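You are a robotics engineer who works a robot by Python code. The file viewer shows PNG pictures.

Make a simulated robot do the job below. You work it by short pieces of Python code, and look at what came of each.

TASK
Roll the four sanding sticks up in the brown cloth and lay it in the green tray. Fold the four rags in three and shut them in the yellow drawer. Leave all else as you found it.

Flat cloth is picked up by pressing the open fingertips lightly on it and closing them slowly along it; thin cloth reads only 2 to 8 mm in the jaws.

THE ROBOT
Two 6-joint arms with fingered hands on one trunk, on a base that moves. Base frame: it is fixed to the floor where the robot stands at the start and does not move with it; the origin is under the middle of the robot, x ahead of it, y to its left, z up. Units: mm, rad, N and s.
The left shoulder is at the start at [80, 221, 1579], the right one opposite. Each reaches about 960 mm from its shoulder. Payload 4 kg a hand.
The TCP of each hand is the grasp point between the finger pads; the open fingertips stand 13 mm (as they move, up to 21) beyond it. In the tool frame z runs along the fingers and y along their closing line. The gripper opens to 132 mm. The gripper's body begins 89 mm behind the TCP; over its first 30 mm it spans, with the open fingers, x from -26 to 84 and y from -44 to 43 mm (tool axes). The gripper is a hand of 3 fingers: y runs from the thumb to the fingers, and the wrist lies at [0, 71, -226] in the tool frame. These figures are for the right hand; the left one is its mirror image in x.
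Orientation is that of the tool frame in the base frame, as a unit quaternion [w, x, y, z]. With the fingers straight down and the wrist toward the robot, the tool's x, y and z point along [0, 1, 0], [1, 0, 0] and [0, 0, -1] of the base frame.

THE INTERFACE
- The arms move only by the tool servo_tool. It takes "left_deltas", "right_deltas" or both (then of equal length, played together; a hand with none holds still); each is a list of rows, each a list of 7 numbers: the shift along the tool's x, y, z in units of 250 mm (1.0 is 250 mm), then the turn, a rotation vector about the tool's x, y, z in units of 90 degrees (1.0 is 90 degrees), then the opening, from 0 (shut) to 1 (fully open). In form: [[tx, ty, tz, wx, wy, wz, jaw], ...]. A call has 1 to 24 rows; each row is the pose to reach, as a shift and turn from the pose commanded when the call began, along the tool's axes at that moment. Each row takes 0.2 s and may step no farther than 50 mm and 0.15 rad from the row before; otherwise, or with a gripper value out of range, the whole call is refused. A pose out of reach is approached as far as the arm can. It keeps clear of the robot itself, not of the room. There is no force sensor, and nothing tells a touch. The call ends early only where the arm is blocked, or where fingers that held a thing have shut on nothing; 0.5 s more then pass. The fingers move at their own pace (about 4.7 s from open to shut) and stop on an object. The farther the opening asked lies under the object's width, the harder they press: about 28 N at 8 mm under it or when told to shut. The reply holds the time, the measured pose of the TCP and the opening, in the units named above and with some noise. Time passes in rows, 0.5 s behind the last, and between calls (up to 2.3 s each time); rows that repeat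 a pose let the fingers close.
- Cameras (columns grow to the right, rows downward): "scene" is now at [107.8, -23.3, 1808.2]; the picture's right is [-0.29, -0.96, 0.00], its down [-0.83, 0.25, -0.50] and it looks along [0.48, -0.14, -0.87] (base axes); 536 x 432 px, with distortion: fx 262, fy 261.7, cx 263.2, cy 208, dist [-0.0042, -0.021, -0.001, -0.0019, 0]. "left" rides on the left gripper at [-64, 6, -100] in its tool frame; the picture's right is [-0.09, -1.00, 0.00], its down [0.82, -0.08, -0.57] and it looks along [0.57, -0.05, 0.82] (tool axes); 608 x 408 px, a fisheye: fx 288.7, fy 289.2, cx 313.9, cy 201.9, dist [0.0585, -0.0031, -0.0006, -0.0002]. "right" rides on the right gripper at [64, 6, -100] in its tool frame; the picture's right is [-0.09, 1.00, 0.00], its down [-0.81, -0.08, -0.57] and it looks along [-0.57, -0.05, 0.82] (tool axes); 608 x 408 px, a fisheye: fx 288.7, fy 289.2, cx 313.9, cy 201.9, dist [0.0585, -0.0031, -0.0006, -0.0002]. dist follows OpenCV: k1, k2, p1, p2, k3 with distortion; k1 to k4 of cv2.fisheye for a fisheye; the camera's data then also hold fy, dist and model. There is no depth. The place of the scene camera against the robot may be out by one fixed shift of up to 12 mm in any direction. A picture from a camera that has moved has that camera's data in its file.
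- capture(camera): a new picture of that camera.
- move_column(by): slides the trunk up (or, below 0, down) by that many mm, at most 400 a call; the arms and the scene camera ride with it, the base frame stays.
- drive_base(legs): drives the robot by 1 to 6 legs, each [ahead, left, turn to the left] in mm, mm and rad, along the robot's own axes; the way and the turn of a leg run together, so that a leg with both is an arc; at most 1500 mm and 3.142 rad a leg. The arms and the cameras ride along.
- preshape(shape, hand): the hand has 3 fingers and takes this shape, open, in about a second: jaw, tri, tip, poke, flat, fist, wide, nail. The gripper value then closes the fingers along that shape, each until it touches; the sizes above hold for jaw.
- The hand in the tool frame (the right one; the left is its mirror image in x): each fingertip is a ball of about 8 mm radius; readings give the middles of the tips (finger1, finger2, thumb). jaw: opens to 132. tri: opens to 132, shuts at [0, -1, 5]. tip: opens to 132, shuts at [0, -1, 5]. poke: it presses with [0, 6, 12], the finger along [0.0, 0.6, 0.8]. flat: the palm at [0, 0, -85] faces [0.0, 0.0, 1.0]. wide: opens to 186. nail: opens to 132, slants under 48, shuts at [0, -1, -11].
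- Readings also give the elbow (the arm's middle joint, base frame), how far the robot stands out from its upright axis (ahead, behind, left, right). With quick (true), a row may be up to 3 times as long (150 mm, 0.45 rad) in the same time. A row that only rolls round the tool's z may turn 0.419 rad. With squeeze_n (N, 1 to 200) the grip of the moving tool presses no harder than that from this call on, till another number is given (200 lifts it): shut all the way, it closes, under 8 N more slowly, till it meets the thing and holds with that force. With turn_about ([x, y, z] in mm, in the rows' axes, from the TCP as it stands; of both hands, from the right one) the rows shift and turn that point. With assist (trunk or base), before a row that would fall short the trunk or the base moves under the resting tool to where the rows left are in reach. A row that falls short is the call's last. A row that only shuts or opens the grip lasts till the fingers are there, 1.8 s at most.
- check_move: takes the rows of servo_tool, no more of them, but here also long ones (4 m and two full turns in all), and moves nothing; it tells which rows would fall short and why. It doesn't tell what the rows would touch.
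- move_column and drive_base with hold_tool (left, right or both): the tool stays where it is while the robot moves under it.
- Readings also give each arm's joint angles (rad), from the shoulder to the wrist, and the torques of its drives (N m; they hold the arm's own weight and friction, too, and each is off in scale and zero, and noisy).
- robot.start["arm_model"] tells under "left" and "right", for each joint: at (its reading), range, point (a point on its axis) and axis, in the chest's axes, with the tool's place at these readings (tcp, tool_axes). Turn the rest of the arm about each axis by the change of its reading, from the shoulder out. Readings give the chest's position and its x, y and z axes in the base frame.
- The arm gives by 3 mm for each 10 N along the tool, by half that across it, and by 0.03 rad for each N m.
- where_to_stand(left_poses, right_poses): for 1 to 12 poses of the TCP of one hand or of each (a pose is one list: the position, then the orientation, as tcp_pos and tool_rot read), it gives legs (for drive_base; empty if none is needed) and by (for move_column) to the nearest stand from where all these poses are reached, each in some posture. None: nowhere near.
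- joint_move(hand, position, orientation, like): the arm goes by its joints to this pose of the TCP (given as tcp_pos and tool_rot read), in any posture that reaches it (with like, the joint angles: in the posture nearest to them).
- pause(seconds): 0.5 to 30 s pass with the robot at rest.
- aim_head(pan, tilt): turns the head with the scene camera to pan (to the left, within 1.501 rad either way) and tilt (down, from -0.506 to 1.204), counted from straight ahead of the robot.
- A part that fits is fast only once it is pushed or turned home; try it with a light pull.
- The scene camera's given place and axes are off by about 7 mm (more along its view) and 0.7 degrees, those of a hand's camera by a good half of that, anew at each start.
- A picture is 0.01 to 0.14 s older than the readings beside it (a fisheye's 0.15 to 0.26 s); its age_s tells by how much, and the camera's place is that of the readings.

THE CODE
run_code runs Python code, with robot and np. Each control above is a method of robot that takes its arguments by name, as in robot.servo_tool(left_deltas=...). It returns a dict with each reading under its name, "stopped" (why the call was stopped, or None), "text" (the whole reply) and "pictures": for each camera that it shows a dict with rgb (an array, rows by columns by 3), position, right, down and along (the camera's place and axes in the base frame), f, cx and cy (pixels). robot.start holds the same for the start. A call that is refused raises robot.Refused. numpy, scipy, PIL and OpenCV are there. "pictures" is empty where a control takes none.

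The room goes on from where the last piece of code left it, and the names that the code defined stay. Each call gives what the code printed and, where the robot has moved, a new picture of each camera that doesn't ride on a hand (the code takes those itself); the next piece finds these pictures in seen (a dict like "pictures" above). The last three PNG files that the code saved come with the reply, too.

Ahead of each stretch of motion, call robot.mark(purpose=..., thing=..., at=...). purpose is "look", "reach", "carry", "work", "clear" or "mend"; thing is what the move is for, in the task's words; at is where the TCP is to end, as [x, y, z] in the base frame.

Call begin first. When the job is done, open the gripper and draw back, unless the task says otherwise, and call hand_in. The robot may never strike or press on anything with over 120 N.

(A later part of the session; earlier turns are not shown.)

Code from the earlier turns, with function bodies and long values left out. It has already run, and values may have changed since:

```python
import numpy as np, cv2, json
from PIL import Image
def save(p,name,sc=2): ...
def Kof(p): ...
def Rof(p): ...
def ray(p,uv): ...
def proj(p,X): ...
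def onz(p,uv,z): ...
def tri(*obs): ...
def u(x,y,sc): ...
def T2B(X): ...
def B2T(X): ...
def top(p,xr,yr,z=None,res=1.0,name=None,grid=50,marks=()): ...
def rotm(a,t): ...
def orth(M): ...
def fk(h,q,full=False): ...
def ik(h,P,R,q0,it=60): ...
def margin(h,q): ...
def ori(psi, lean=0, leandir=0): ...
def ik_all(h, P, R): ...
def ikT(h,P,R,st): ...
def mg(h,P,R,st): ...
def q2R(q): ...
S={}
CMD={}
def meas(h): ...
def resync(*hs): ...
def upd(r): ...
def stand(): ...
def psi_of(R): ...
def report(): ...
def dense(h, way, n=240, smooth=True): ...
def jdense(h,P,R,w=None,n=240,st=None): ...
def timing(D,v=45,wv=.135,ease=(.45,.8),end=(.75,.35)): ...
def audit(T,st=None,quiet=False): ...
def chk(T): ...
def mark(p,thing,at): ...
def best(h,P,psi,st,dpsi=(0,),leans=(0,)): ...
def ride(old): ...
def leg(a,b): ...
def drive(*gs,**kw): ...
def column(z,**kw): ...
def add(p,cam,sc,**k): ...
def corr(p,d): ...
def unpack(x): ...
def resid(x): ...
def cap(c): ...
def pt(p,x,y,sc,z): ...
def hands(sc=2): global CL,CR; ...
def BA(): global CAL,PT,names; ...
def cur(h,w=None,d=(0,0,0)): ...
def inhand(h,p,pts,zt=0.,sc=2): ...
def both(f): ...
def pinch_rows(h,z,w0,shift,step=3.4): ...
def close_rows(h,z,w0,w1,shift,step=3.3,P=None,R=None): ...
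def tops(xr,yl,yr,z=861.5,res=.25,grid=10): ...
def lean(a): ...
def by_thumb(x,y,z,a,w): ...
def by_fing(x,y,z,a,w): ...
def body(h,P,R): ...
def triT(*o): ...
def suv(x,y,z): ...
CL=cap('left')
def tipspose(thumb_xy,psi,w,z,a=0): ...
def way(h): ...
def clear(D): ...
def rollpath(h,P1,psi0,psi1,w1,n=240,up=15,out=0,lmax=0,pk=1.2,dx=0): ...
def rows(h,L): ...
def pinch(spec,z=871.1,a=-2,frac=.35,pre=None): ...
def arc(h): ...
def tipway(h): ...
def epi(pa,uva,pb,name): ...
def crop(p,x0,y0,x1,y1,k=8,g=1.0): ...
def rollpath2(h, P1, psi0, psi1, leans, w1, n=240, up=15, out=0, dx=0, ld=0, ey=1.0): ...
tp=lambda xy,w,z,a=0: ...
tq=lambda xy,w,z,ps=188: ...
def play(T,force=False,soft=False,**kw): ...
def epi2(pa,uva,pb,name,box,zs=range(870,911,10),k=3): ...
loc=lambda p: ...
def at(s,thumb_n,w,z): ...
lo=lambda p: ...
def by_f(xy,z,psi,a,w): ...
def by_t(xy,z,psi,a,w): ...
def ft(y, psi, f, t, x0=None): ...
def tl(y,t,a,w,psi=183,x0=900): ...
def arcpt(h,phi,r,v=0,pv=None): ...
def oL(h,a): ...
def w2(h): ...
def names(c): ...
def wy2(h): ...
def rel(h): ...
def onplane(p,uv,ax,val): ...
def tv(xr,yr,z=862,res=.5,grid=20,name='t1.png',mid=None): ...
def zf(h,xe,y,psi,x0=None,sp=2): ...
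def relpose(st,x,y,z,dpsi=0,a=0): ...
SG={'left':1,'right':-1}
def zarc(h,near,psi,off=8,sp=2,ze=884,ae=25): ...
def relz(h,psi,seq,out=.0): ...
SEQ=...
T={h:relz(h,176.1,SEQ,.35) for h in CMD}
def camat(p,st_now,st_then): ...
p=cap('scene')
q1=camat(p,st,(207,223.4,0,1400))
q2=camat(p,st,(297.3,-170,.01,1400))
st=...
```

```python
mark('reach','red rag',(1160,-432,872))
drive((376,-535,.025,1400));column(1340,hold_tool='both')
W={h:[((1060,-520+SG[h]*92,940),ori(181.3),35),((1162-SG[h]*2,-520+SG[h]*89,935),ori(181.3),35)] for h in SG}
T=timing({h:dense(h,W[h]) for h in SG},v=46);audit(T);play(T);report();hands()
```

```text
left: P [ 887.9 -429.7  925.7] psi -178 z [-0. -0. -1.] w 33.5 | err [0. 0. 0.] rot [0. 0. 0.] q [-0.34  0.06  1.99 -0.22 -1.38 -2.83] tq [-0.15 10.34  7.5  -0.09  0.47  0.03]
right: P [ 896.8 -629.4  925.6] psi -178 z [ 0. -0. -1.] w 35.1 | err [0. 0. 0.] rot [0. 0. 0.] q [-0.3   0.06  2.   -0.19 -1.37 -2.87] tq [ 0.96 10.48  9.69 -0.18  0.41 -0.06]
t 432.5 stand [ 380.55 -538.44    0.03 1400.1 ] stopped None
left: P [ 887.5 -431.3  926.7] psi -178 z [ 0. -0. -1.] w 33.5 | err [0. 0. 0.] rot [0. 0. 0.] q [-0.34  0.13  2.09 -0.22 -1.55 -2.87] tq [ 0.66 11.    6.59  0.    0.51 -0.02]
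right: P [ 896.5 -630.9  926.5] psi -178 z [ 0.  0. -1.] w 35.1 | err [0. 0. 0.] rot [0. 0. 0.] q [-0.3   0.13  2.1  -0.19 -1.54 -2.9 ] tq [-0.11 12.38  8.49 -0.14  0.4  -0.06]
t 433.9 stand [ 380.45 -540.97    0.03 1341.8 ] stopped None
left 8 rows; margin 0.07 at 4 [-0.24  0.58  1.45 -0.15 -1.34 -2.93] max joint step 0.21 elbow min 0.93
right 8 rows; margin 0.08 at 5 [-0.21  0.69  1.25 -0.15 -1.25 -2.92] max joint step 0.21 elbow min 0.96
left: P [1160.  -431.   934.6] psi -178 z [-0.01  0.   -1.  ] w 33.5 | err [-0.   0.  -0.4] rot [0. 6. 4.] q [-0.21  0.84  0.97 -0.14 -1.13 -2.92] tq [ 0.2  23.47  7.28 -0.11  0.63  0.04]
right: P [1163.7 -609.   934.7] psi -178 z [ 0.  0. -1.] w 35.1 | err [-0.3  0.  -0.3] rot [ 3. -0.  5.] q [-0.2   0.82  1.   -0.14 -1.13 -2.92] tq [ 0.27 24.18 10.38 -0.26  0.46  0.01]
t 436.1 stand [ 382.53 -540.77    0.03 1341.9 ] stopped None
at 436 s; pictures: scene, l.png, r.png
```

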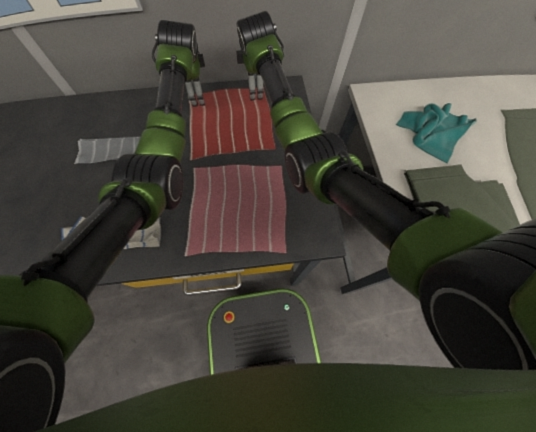

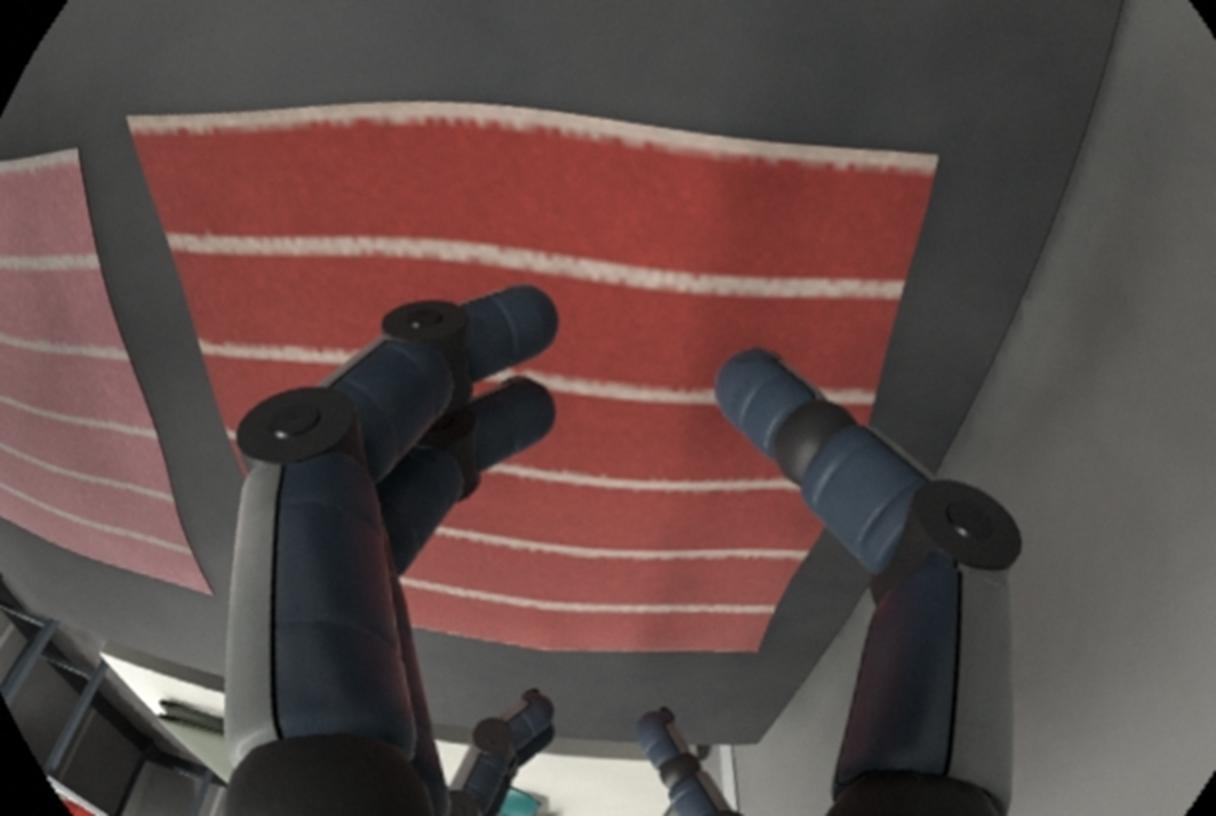

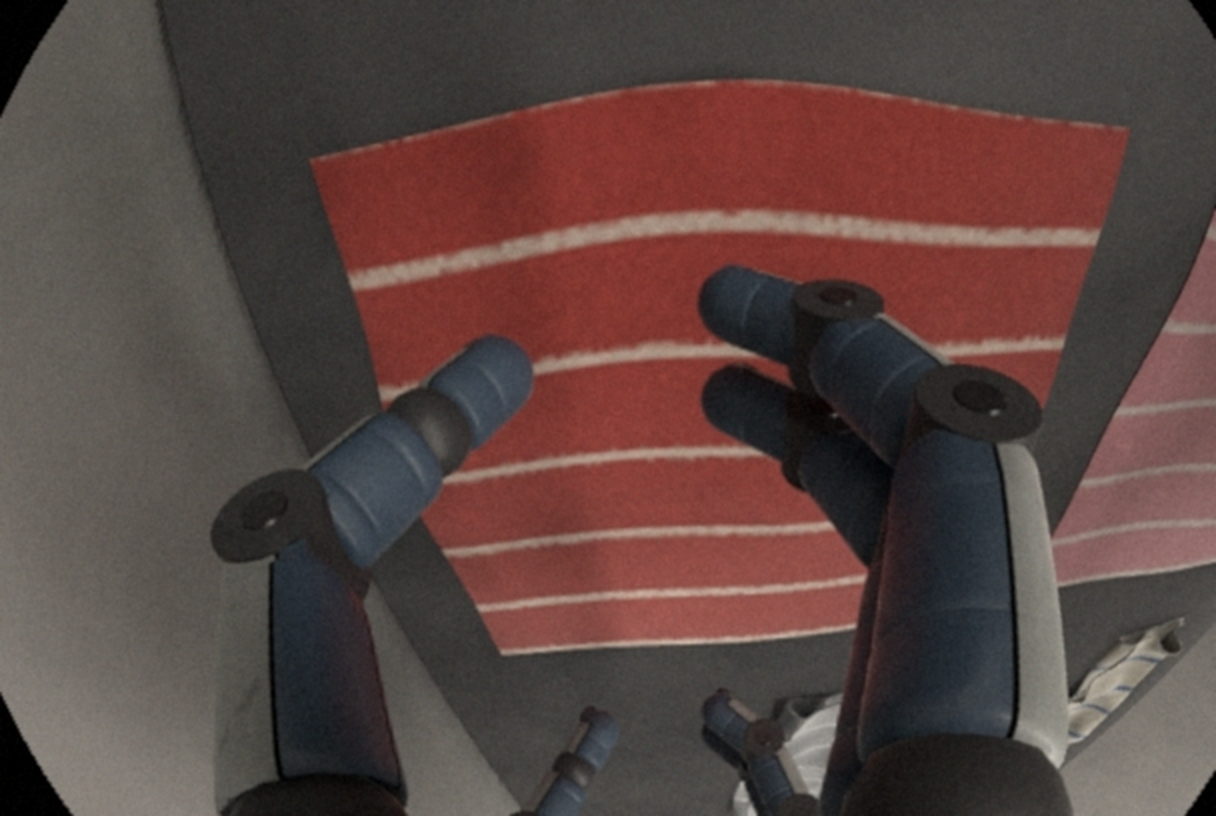

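```python
PD1=seen['scene']
print('L corners',pt(CL,127,116,2,863),pt(CL,939,155,2,863),'stripe',pt(CL,169,242,2,863),pt(CL,902,290,2,863))
print('R corners',pt(CR,1129,128,2,863),pt(CR,310,160,2,863),'stripe',pt(CR,1096,238,2,863),pt(CR,352,283,2,863))
print('mid edge',pt(CL,650,127,2,863),pt(CR,560,100,2,863))
```

```text
L corners [ 977.08 -384.22  863.  ] [1250.7  -379.88  863.  ] stripe [ 986.42 -432.44  863.  ] [1252.85 -427.58  863.  ]
R corners [ 986.31 -655.14  863.  ] [1258.82 -650.19  863.  ] stripe [ 990.37 -613.44  863.  ] [1255.85 -606.91  863.  ]
mid edge [1159.48 -388.06  863.  ] [1178.15 -656.24  863.  ]
at 436 s; pictures: none, as the robot has not moved
```

```python
T=pinch({'left':((1190,-432.5),181.1,35),'right':((1193.4,-611.5),181.1,35)},z=871.6,a=-2.5,frac=0.0);audit(T)
mark('reach','red rag',T['left'][-1][0])
play(T,soft=True,squeeze_n=25);report();hands()
```

```text
left 17 rows; margin 0.09 at 0 [-0.21  0.85  0.9  -0.15 -1.08 -2.92] max joint step 0.09 elbow min 0.63
right 17 rows; margin 0.09 at 0 [-0.2   0.84  0.93 -0.15 -1.09 -2.91] max joint step 0.08 elbow min 0.69
left: P [1165.5 -433.3  872.6] psi -179 z [-0.04  0.   -1.  ] w 10.4 | err [ 1.5 -0.3  1. ] rot [ 3. -3. -1.] q [-0.21  0.91  0.67 -0.15 -0.93 -2.89] tq [ 0.48 20.66  5.9  -0.07  0.2  -0.1 ]
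right: P [1168.4 -611.2  872.5] psi -179 z [-0.04 -0.   -1.  ] w 8.6 | err [0.9 0.8 0.9] rot [ 0. -2.  1.] q [-0.19  0.88  0.72 -0.15 -0.95 -2.89] tq [ 1.06 23.    8.3  -0.44  0.24 -0.21]
t 440.5 stand [ 381.72 -540.71    0.03 1341.9 ] stopped None
at 441 s; pictures: scene, l.png, r.png
```

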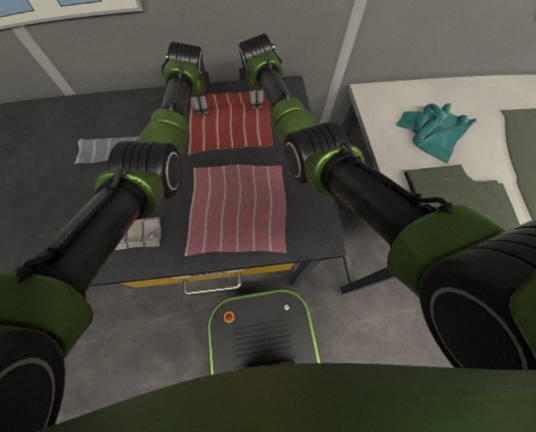

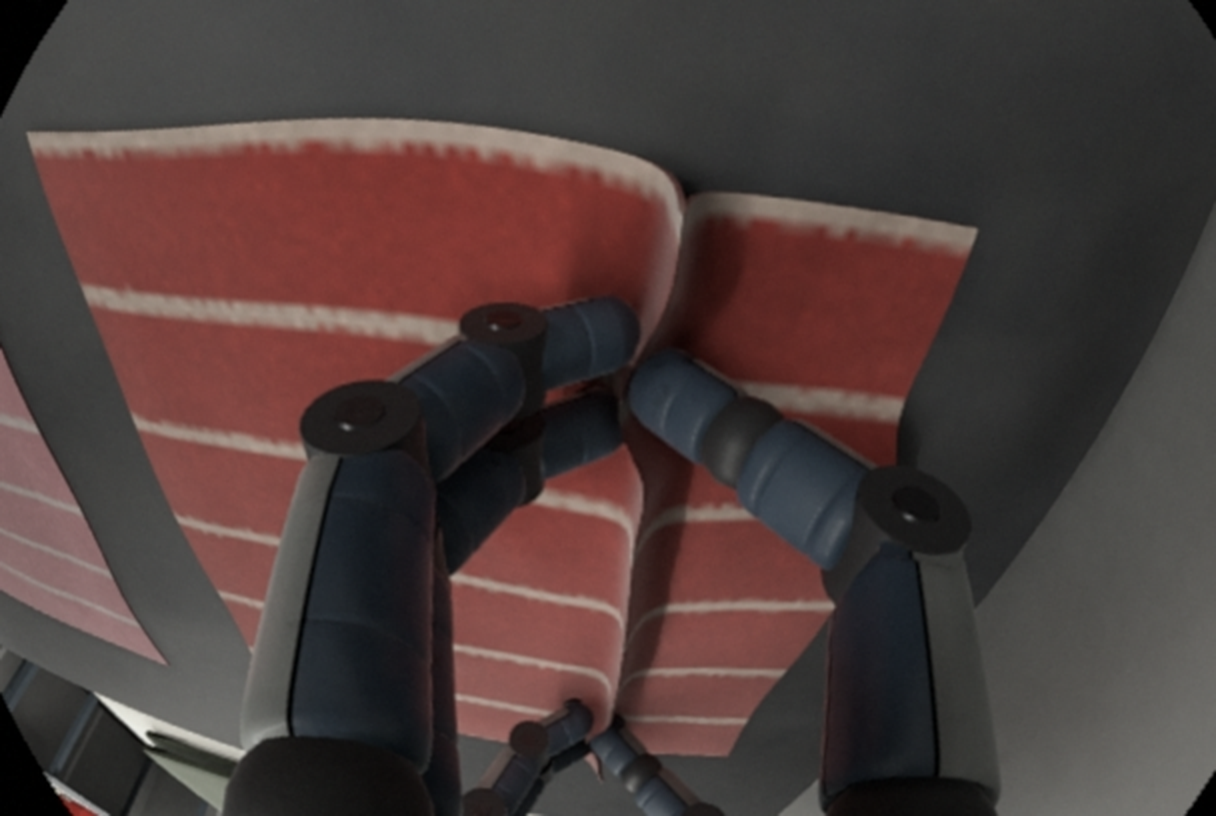

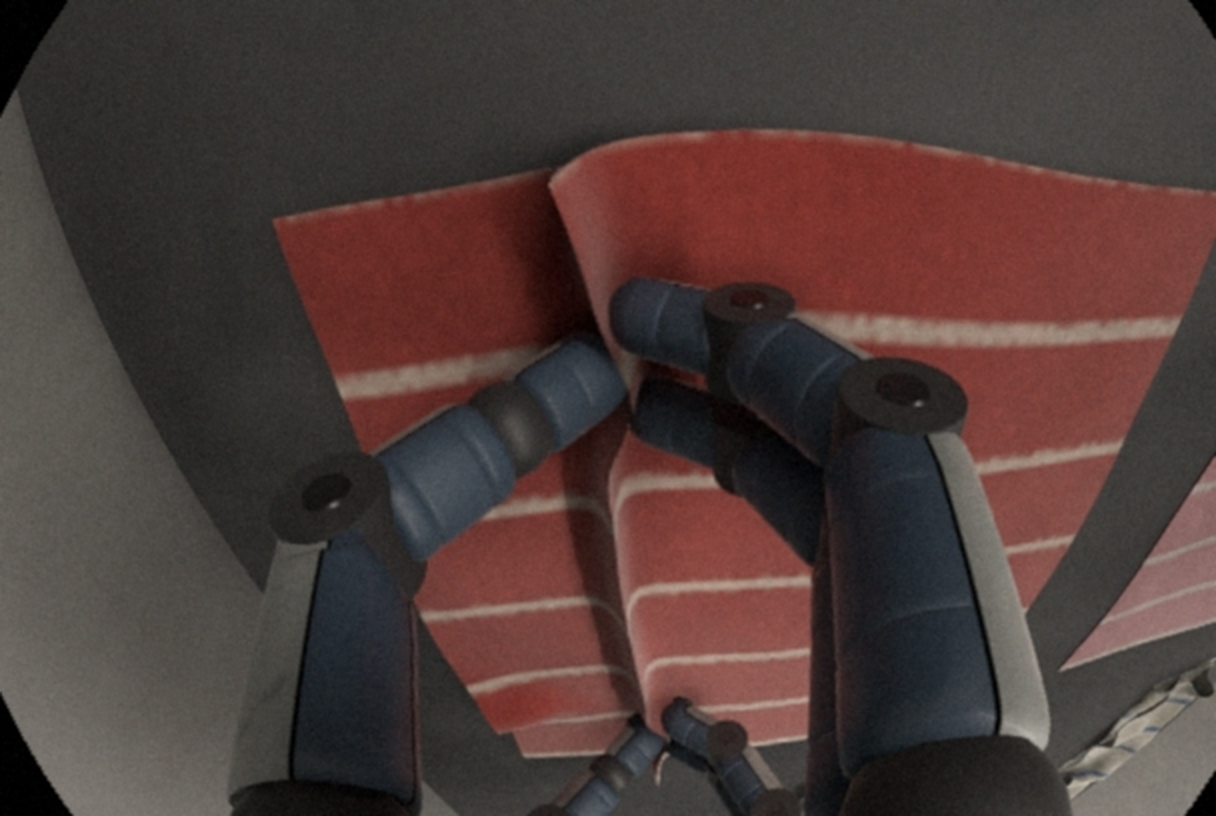

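```python
nL=pt(CL,84,294,2,863);nR=pt(CR,1175,328,2,863);print(nL,nR,pt(CL,902,408,2,863),pt(CR,338,388,2,863))
W={'left':zarc('left',nL[:2],181.1,off=10),'right':zarc('right',nR[:2],181.1,off=10)}
T=timing({h:dense(h,W[h]) for h in W},v=lambda s:12+10*np.minimum(1,s*5),wv=.1,ease=(.5,.8));audit(T)
mark('work','red rag',W['left'][-1][0])
play(T,soft=True,squeeze_n=25);report();hands()
```

```text
[1004.99 -427.16  863.  ] [1004.74 -607.7   863.  ] [1232.38 -437.46  863.  ] [1235.8  -608.41  863.  ]
left 12 rows; margin 0.09 at 4 [-0.23  0.64  1.28 -0.17 -1.16 -2.92] max joint step 0.18 elbow min 0.67
right 12 rows; margin 0.09 at 3 [-0.2   0.71  1.15 -0.16 -1.14 -2.91] max joint step 0.17 elbow min 0.73
left: P [1014.1 -435.2  884.2] psi -179 z [ 0.42  0.01 -0.91] w 10.1 | err [-1.  -1.3  0.2] rot [-0.  1. -6.] q [-0.32  0.13  1.8  -0.37 -0.85 -2.76] tq [ 2.13 10.97  7.61 -1.09  0.59 -0.32]
right: P [1013.8 -616.2  883.7] psi -179 z [ 0.43  0.01 -0.9 ] w 7.8 | err [-1.1  0.7 -0.3] rot [-1. -4.  1.] q [-0.31  0.11  1.82 -0.4  -0.85 -2.73] tq [ 3.08 11.6   9.76 -1.68  0.47 -0.45]
t 443.5 stand [ 380.27 -540.83    0.03 1342.  ] stopped None
at 444 s; pictures: scene, l.png, r.png
```

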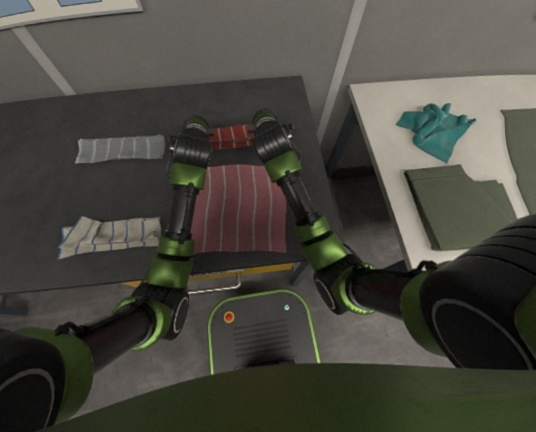

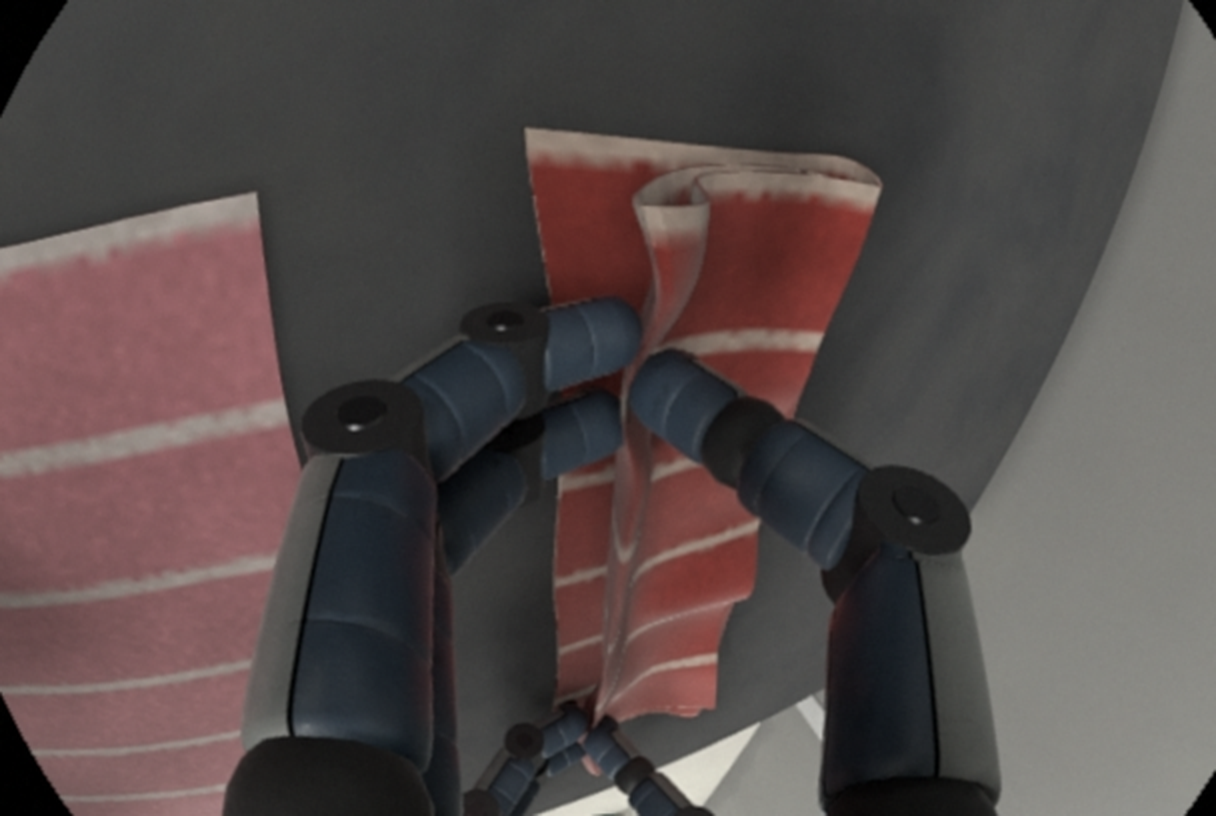

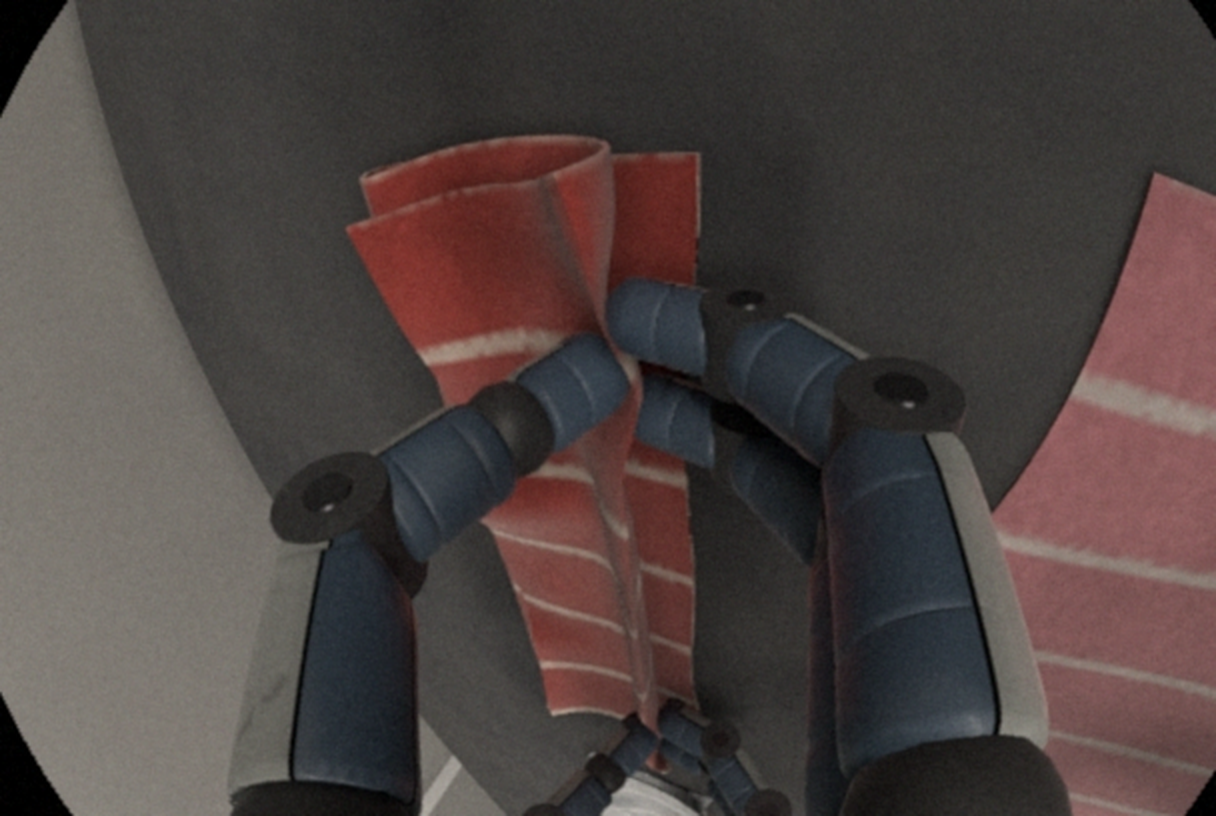

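```python
T={h:relz(h,181.1,SEQ,.35) for h in CMD};audit(T)
mark('clear','red rag',T['left'][-1][0])
play(T,soft=True);report();hands();tv((960,1140),(-680,-360),z=868)
```

```text
left 9 rows; margin 0.08 at 8 [-0.27  0.34  1.8  -0.17 -1.45 -2.92] max joint step 0.08 elbow min 1.79
right 9 rows; margin 0.09 at 8 [-0.26  0.32  1.83 -0.17 -1.47 -2.91] max joint step 0.08 elbow min 1.82
left: P [ 976.3 -427.1  925.5] psi -179 z [-0. -0. -1.] w 35.6 | err [-0.1 -0.2 -0.5] rot [-3.  0. -1.] q [-0.27  0.33  1.81 -0.17 -1.46 -2.92] tq [ 0.22 15.1   7.22 -0.04  0.5   0.01]
right: P [ 976.3 -625.3  925.4] psi -179 z [ 0. -0. -1.] w 35.1 | err [-0.2  0.  -0.6] rot [-2. -4. -1.] q [-0.26  0.31  1.84 -0.18 -1.47 -2.91] tq [-0.18 16.17  9.32 -0.17  0.36  0.  ]
t 447.2 stand [ 381.17 -540.91    0.03 1341.9 ] stopped None
at 447 s; pictures: scene, l.png, r.png, t1.png
```

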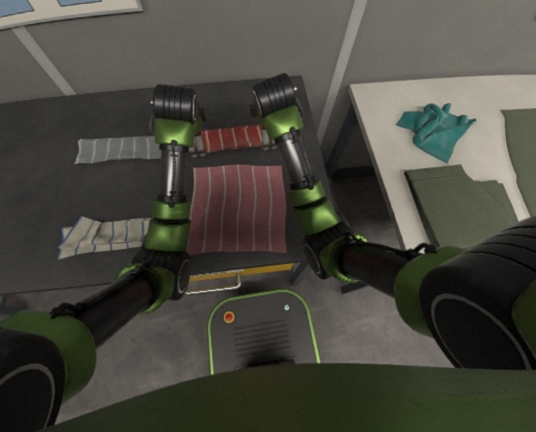

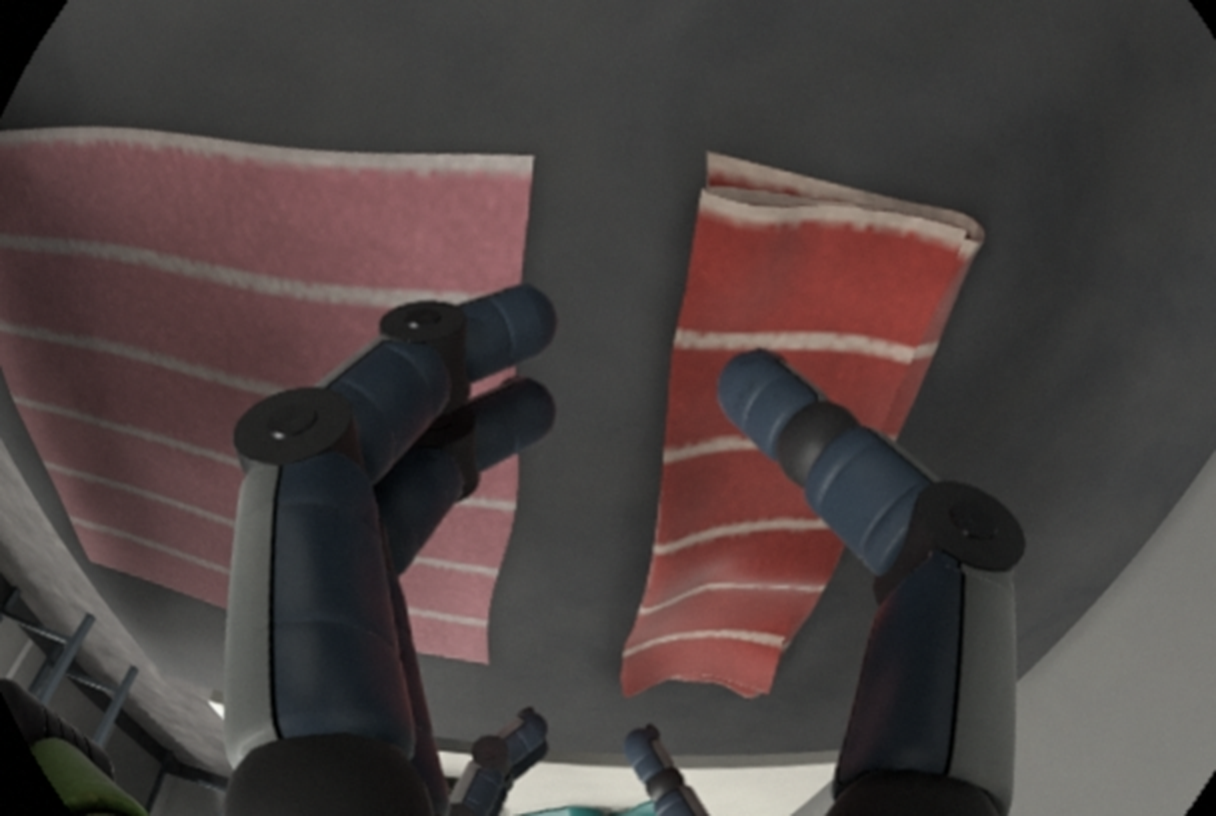

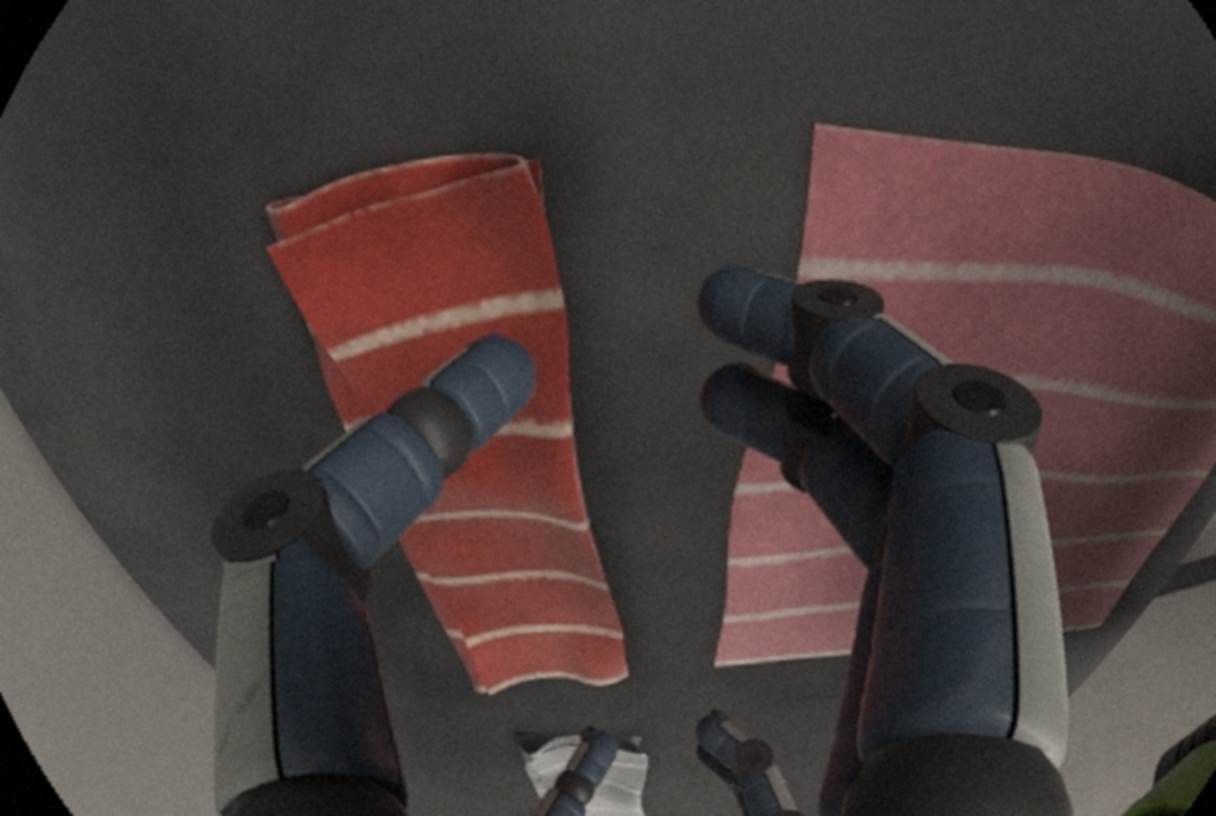

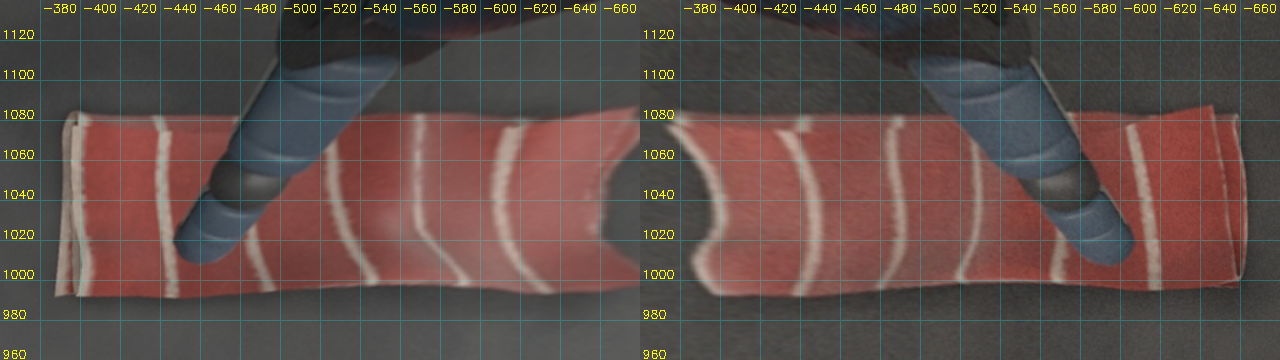

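```python
mark('reach','pink rag',(851,-434,872))
drive((248,-463,-.098,1342));hands()
```

```text
left: P [ 853.2 -426.   925. ] psi 174 z [-0. -0. -1.] w 35.6 | err [0. 0. 0.] rot [0. 0. 0.] q [-0.27  0.33  1.81 -0.17 -1.46 -2.92] tq [ 0.3  14.42  7.25 -0.02  0.47 -0.02]
right: P [ 827.6 -622.5  924.7] psi 174 z [ 0. -0. -1.] w 35.1 | err [0. 0. 0.] rot [0. 0. 0.] q [-0.26  0.31  1.84 -0.18 -1.47 -2.91] tq [-0.2  15.75  9.62 -0.12  0.36 -0.08]
t 449.4 stand [ 247.96 -462.55   -0.1  1341.9 ] stopped None
at 449 s; pictures: scene, l.png, r.png
```

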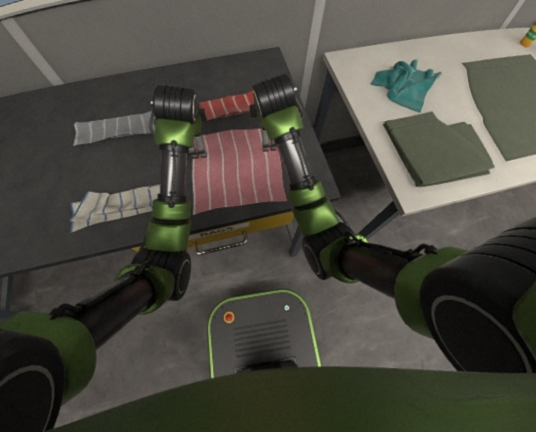

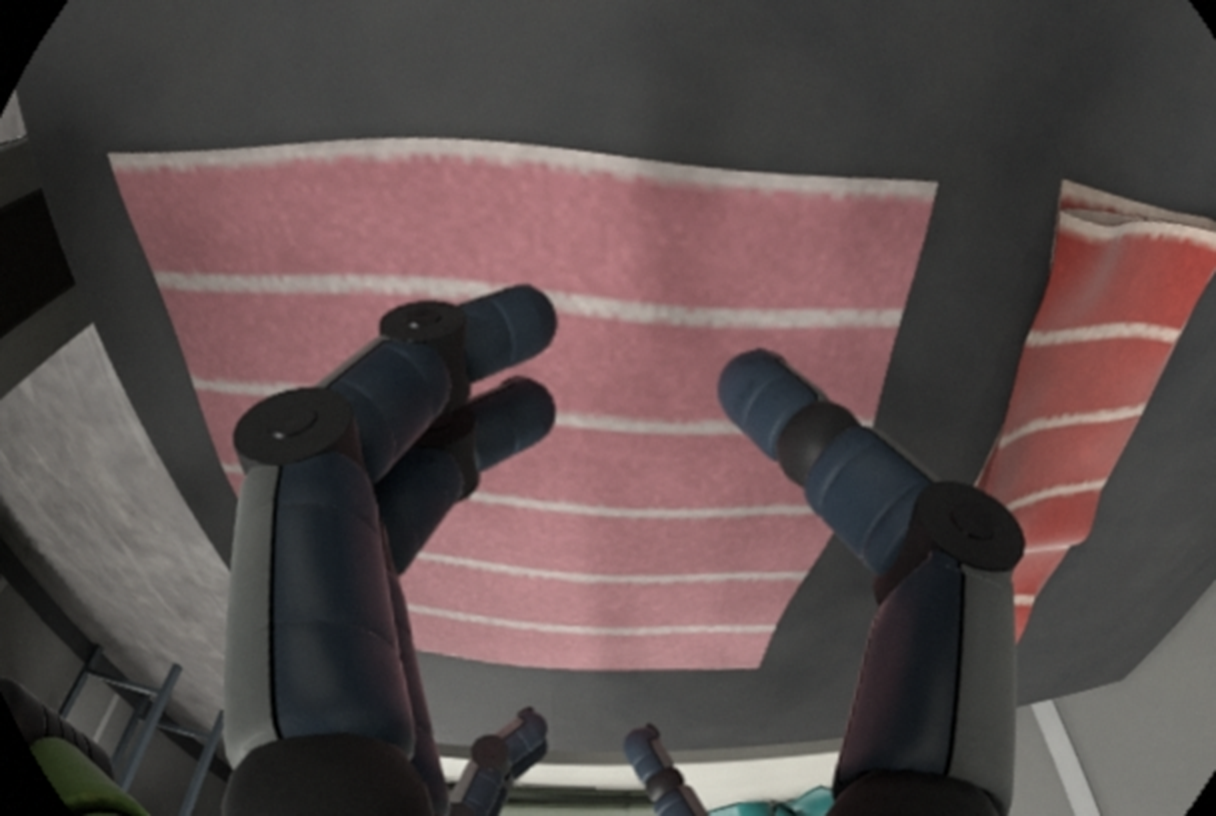

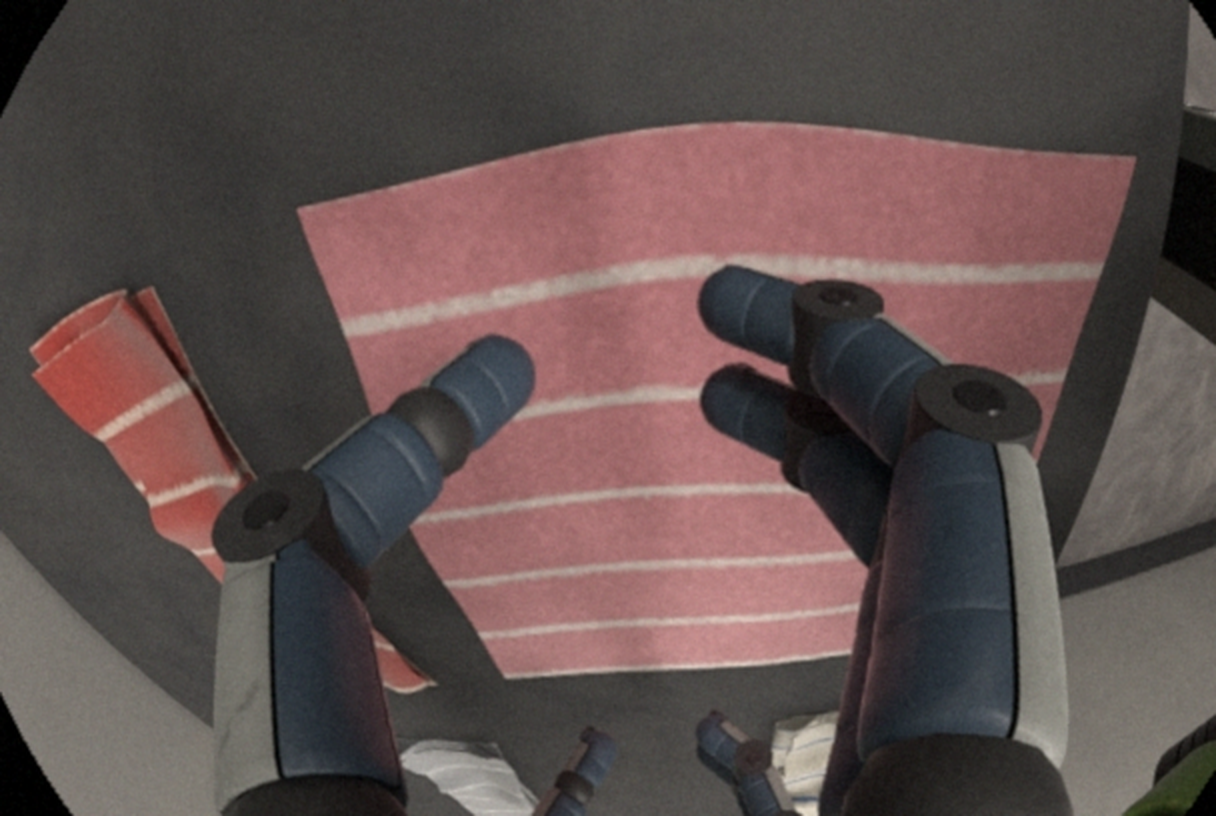

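```python
PD2=seen['scene']
a0,a1=pt(CL,156,281,2,863),pt(CL,900,318,2,863);b0,b1=pt(CR,1102,271,2,863),pt(CR,345,328,2,863)
print(a0,a1,b0,b1,'mid edge',pt(CL,650,160,2,863),pt(CR,560,144,2,863))
def third(n,f):
    d=(f-n)/np.linalg.norm(f-n);return n+(f-n)*2/3+d*26,np.degrees(np.arctan2(d[1],d[0]))+180
(tl,pl),(tr,pr)=third(a0,a1),third(b0,b1);print(tl,pl,tr,pr)
T=pinch({'left':(tl[:2]+[0,0],174.6,35),'right':(tr[:2]+[0,-1],174.6,35)},z=871.6,a=-2.5,frac=0.0);audit(T)
mark('reach','pink rag',T['left'][-1][0])
play(T,soft=True,squeeze_n=25);report();hands()
```

```text
[ 678.67 -415.19  863.  ] [ 942.7 -441.5  863. ] [ 659.65 -594.8   863.  ] [ 923.49 -621.8   863.  ] mid edge [ 858.49 -391.53  863.  ] [ 837.37 -660.44  863.  ]
[ 880.56 -435.31  863.  ] 174.30867257942947 [ 861.41 -615.45  863.  ] 174.15724984200335
left 16 rows; margin 0.09 at 0 [-0.28  0.33  1.76 -0.17 -1.43 -2.91] max joint step 0.05 elbow min 1.66
right 16 rows; margin 0.10 at 0 [-0.26  0.31  1.79 -0.17 -1.43 -2.91] max joint step 0.06 elbow min 1.68
STOPPED stopped in row 15 (left hand): the held thing left the tool; the commanded pose is now the measured one
left: P [ 854.2 -432.7  874.2] psi 175 z [-0.04  0.01 -1.  ] w 0.0 | err [-0.5  0.1  2.6] rot [ 4. -7. -1.] q [-0.28  0.31  1.68 -0.18 -1.36 -2.88] tq [ 0.19 12.39  5.69  0.    0.23  0.05]
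right: P [ 834.9 -613.6  874. ] psi 175 z [-0.04  0.01 -1.  ] w 0.0 | err [-0.6  0.4  2.4] rot [ 2. -4. -1.] q [-0.27  0.3   1.69 -0.16 -1.36 -2.89] tq [-0.54 13.44  7.57  0.    0.21  0.06]
t 456.8 stand [ 246.78 -462.31   -0.1  1342.  ] stopped None
at 458 s; pictures: scene, l.png, r.png
```

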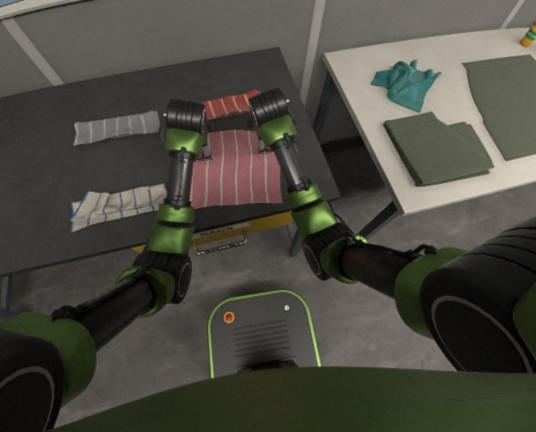

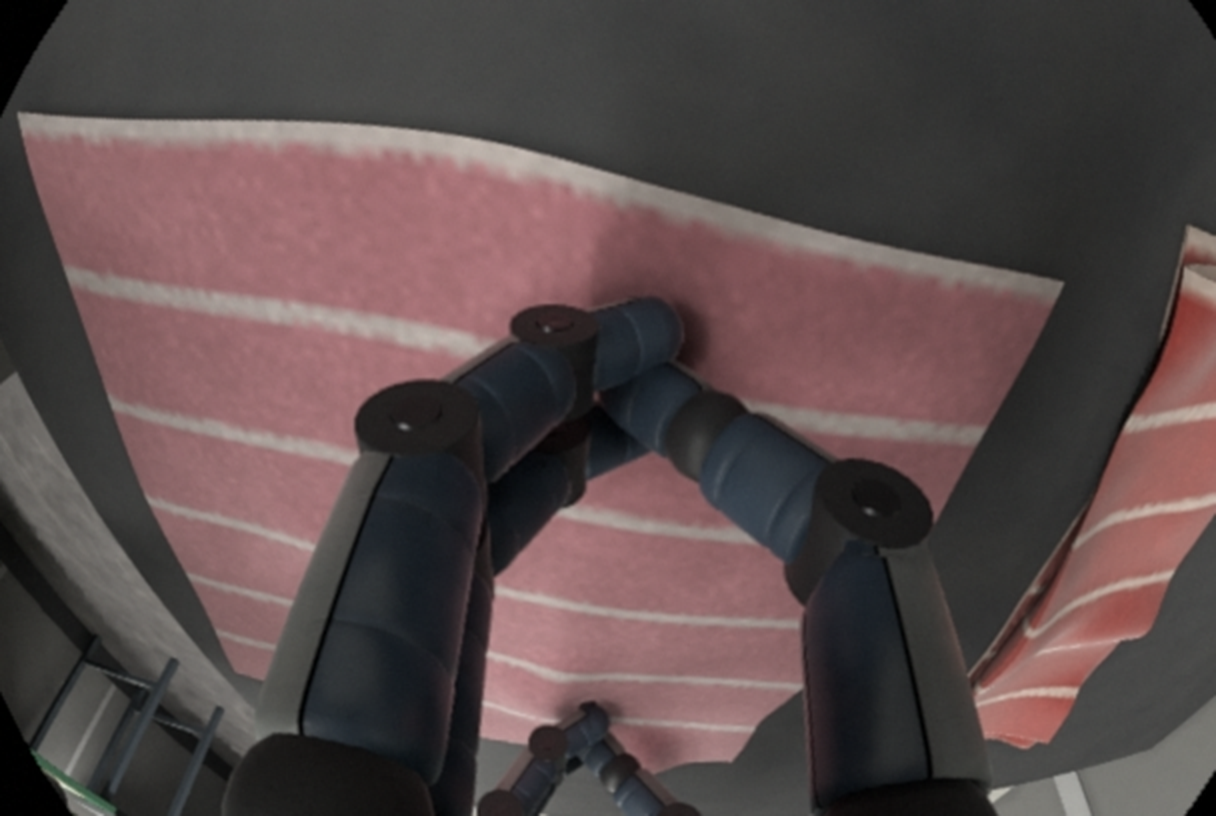

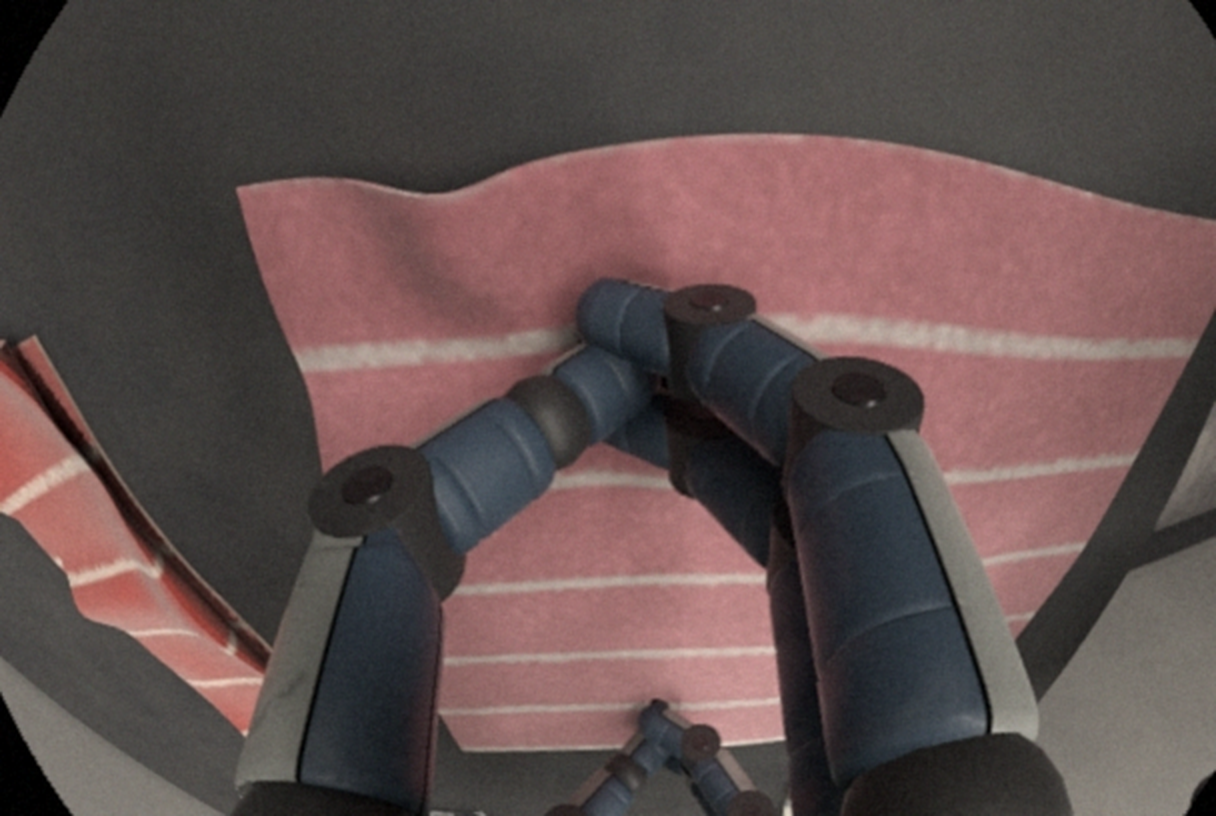

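```python
a0,a1=pt(CL,68,277,2,863),pt(CL,978,436,2,863);b0,b1=pt(CR,1193,348,2,863),pt(CR,300,361,2,863)
print(a0,a1,b0,b1,'mid edge',pt(CL,650,187,2,863),pt(CR,560,155,2,863))
print(S['left_fingertips'],S['right_fingertips'])
print('z check',triT((CL,u(1063,282,2)),(CR,u(462,750,2))),triT((CL,u(732,762,2)),(CR,u(236,187,2))))
tv((640,980),(-690,-350),z=863)
```

```text
[ 689.22 -403.17  863.  ] [ 947.14 -454.38  863.  ] [ 657.59 -580.73  863.  ] [ 909.43 -627.16  863.  ] mid edge [ 856.51 -393.43  863.  ] [ 837.59 -656.59  863.  ]
[[-12.6, -0.4, 4.5], [12.0, 0.0, 4.4], [0.8, -0.7, 1.8]] [[12.5, 1.8, 4.1], [-12.6, 0.0, 4.0], [-0.6, 0.8, 2.2]]
z check (array([ 956.96, -408.41,  862.28]), array([0., 0.])) (array([ 904.34, -669.79,  863.75]), array([0.2, 0.2]))
at 458 s; pictures: t1.png
```

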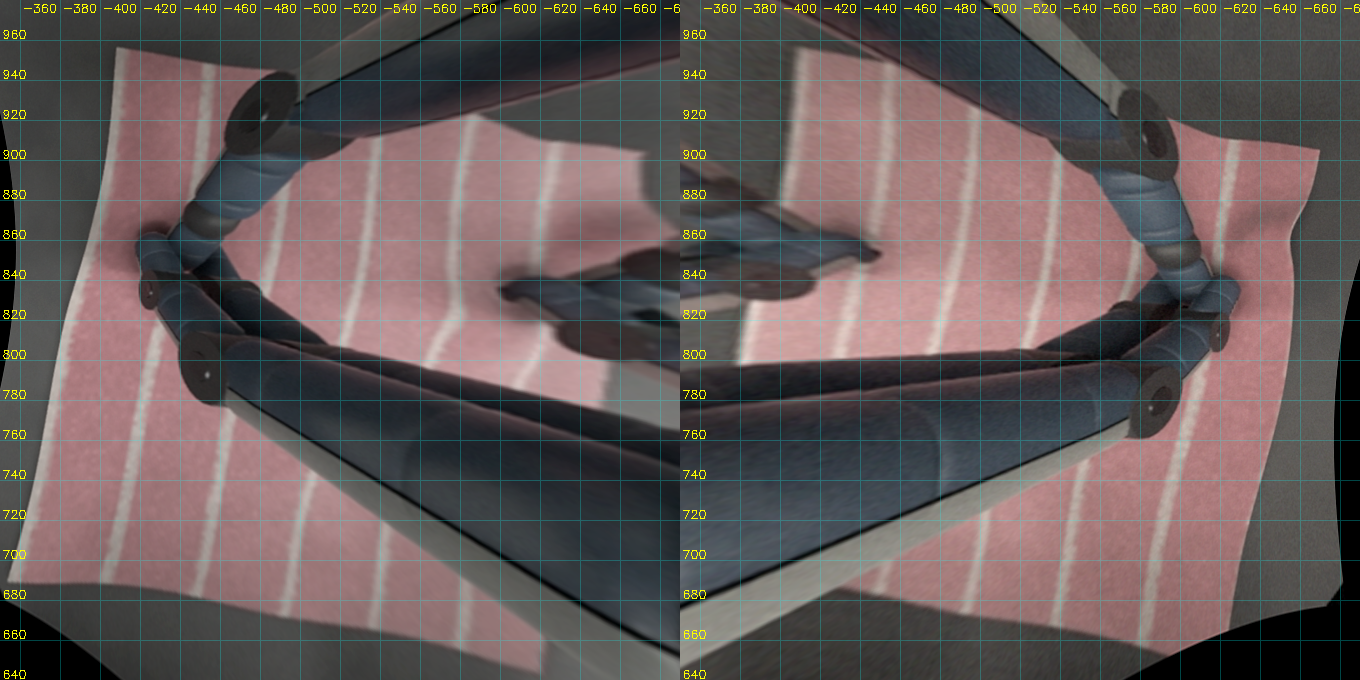

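```python
def third(n,f,w0,fr=2/3):
    d=(f-n)/np.linalg.norm(f-n);return n+(f-n)*fr+d*(w0/2+8.5)
tl=third(a0,a1,42);tr=third(b0,b1,42,.685);print(tl,tr)
T0={h:[(CMD[h][0]+[0,0,dz],CMD[h][1],w) for dz,w in((7,0),(14,5))] for h in CMD}
C0={h:list(CMD[h]) for h in CMD}
for h in CMD: CMD[h]=list(T0[h][-1])
T=pinch({'left':(tl[:2],172,42),'right':(tr[:2],169.5,42)},z=871.3,a=-2.5,frac=0.0,pre=13)
for h in CMD: CMD[h]=C0[h];T[h]=T0[h]+T[h]
audit(T);print([(np.round(P[2],1),round(w)) for P,R,w in T['left']])
```

```text
[ 890.1  -443.06  863.  ] [ 859.11 -617.88  863.  ]
left 23 rows; margin 0.08 at 3 [-0.28  0.35  1.65 -0.15 -1.37 -2.92] max joint step 0.02 elbow min 1.63
right 23 rows; margin 0.10 at 1 [-0.26  0.32  1.7  -0.16 -1.39 -2.9 ] max joint step 0.05 elbow min 1.68
[(np.float64(878.6), 0), (np.float64(885.6), 5), (np.float64(884.9), 42), (np.float64(884.3), 42), (np.float64(884.3), 42), (np.float64(884.3), 42), (np.float64(884.3), 42), (np.float64(879.3), 42), (np.float64(873.8), 42), (np.float64(871.3), 42), (np.float64(871.3), 38), (np.float64(871.3), 35), (np.float64(871.3), 32), (np.float64(871.3), 28), (np.float64(871.3), 24), (np.float64(871.3), 21), (np.float64(871.3), 18), (np.float64(871.3), 14), (np.float64(871.3), 10), (np.float64(871.3), 7), (np.float64(871.3), 4), (np.float64(871.3), 0), (np.float64(871.3), 0)]
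at 458 s; pictures: none, as the robot has not moved
```

```python
mark('mend','pink rag',T['left'][-1][0])
play(T,soft=True,squeeze_n=20);report();hands()
```

```text
left: P [ 860.2 -438.9  872.6] psi 172 z [-0.04  0.01 -1.  ] w 9.9 | err [-0.7  0.   1.3] rot [ 5. -3.  3.] q [-0.29  0.33  1.65 -0.16 -1.34 -2.91] tq [ 0.25 13.95  5.98  0.07  0.22  0.03]
right: P [ 829.4 -612.4  872. ] psi 169 z [-0.04  0.01 -1.  ] w 4.2 | err [-0.8  0.1  0.7] rot [ 1. -3. -0.] q [-0.28  0.3   1.7  -0.23 -1.38 -2.8 ] tq [ 0.07 15.14  8.64 -0.17  0.4  -0.01]
t 464.7 stand [ 246.8  -462.21   -0.1  1341.9 ] stopped None
at 465 s; pictures: scene, l.png, r.png
```

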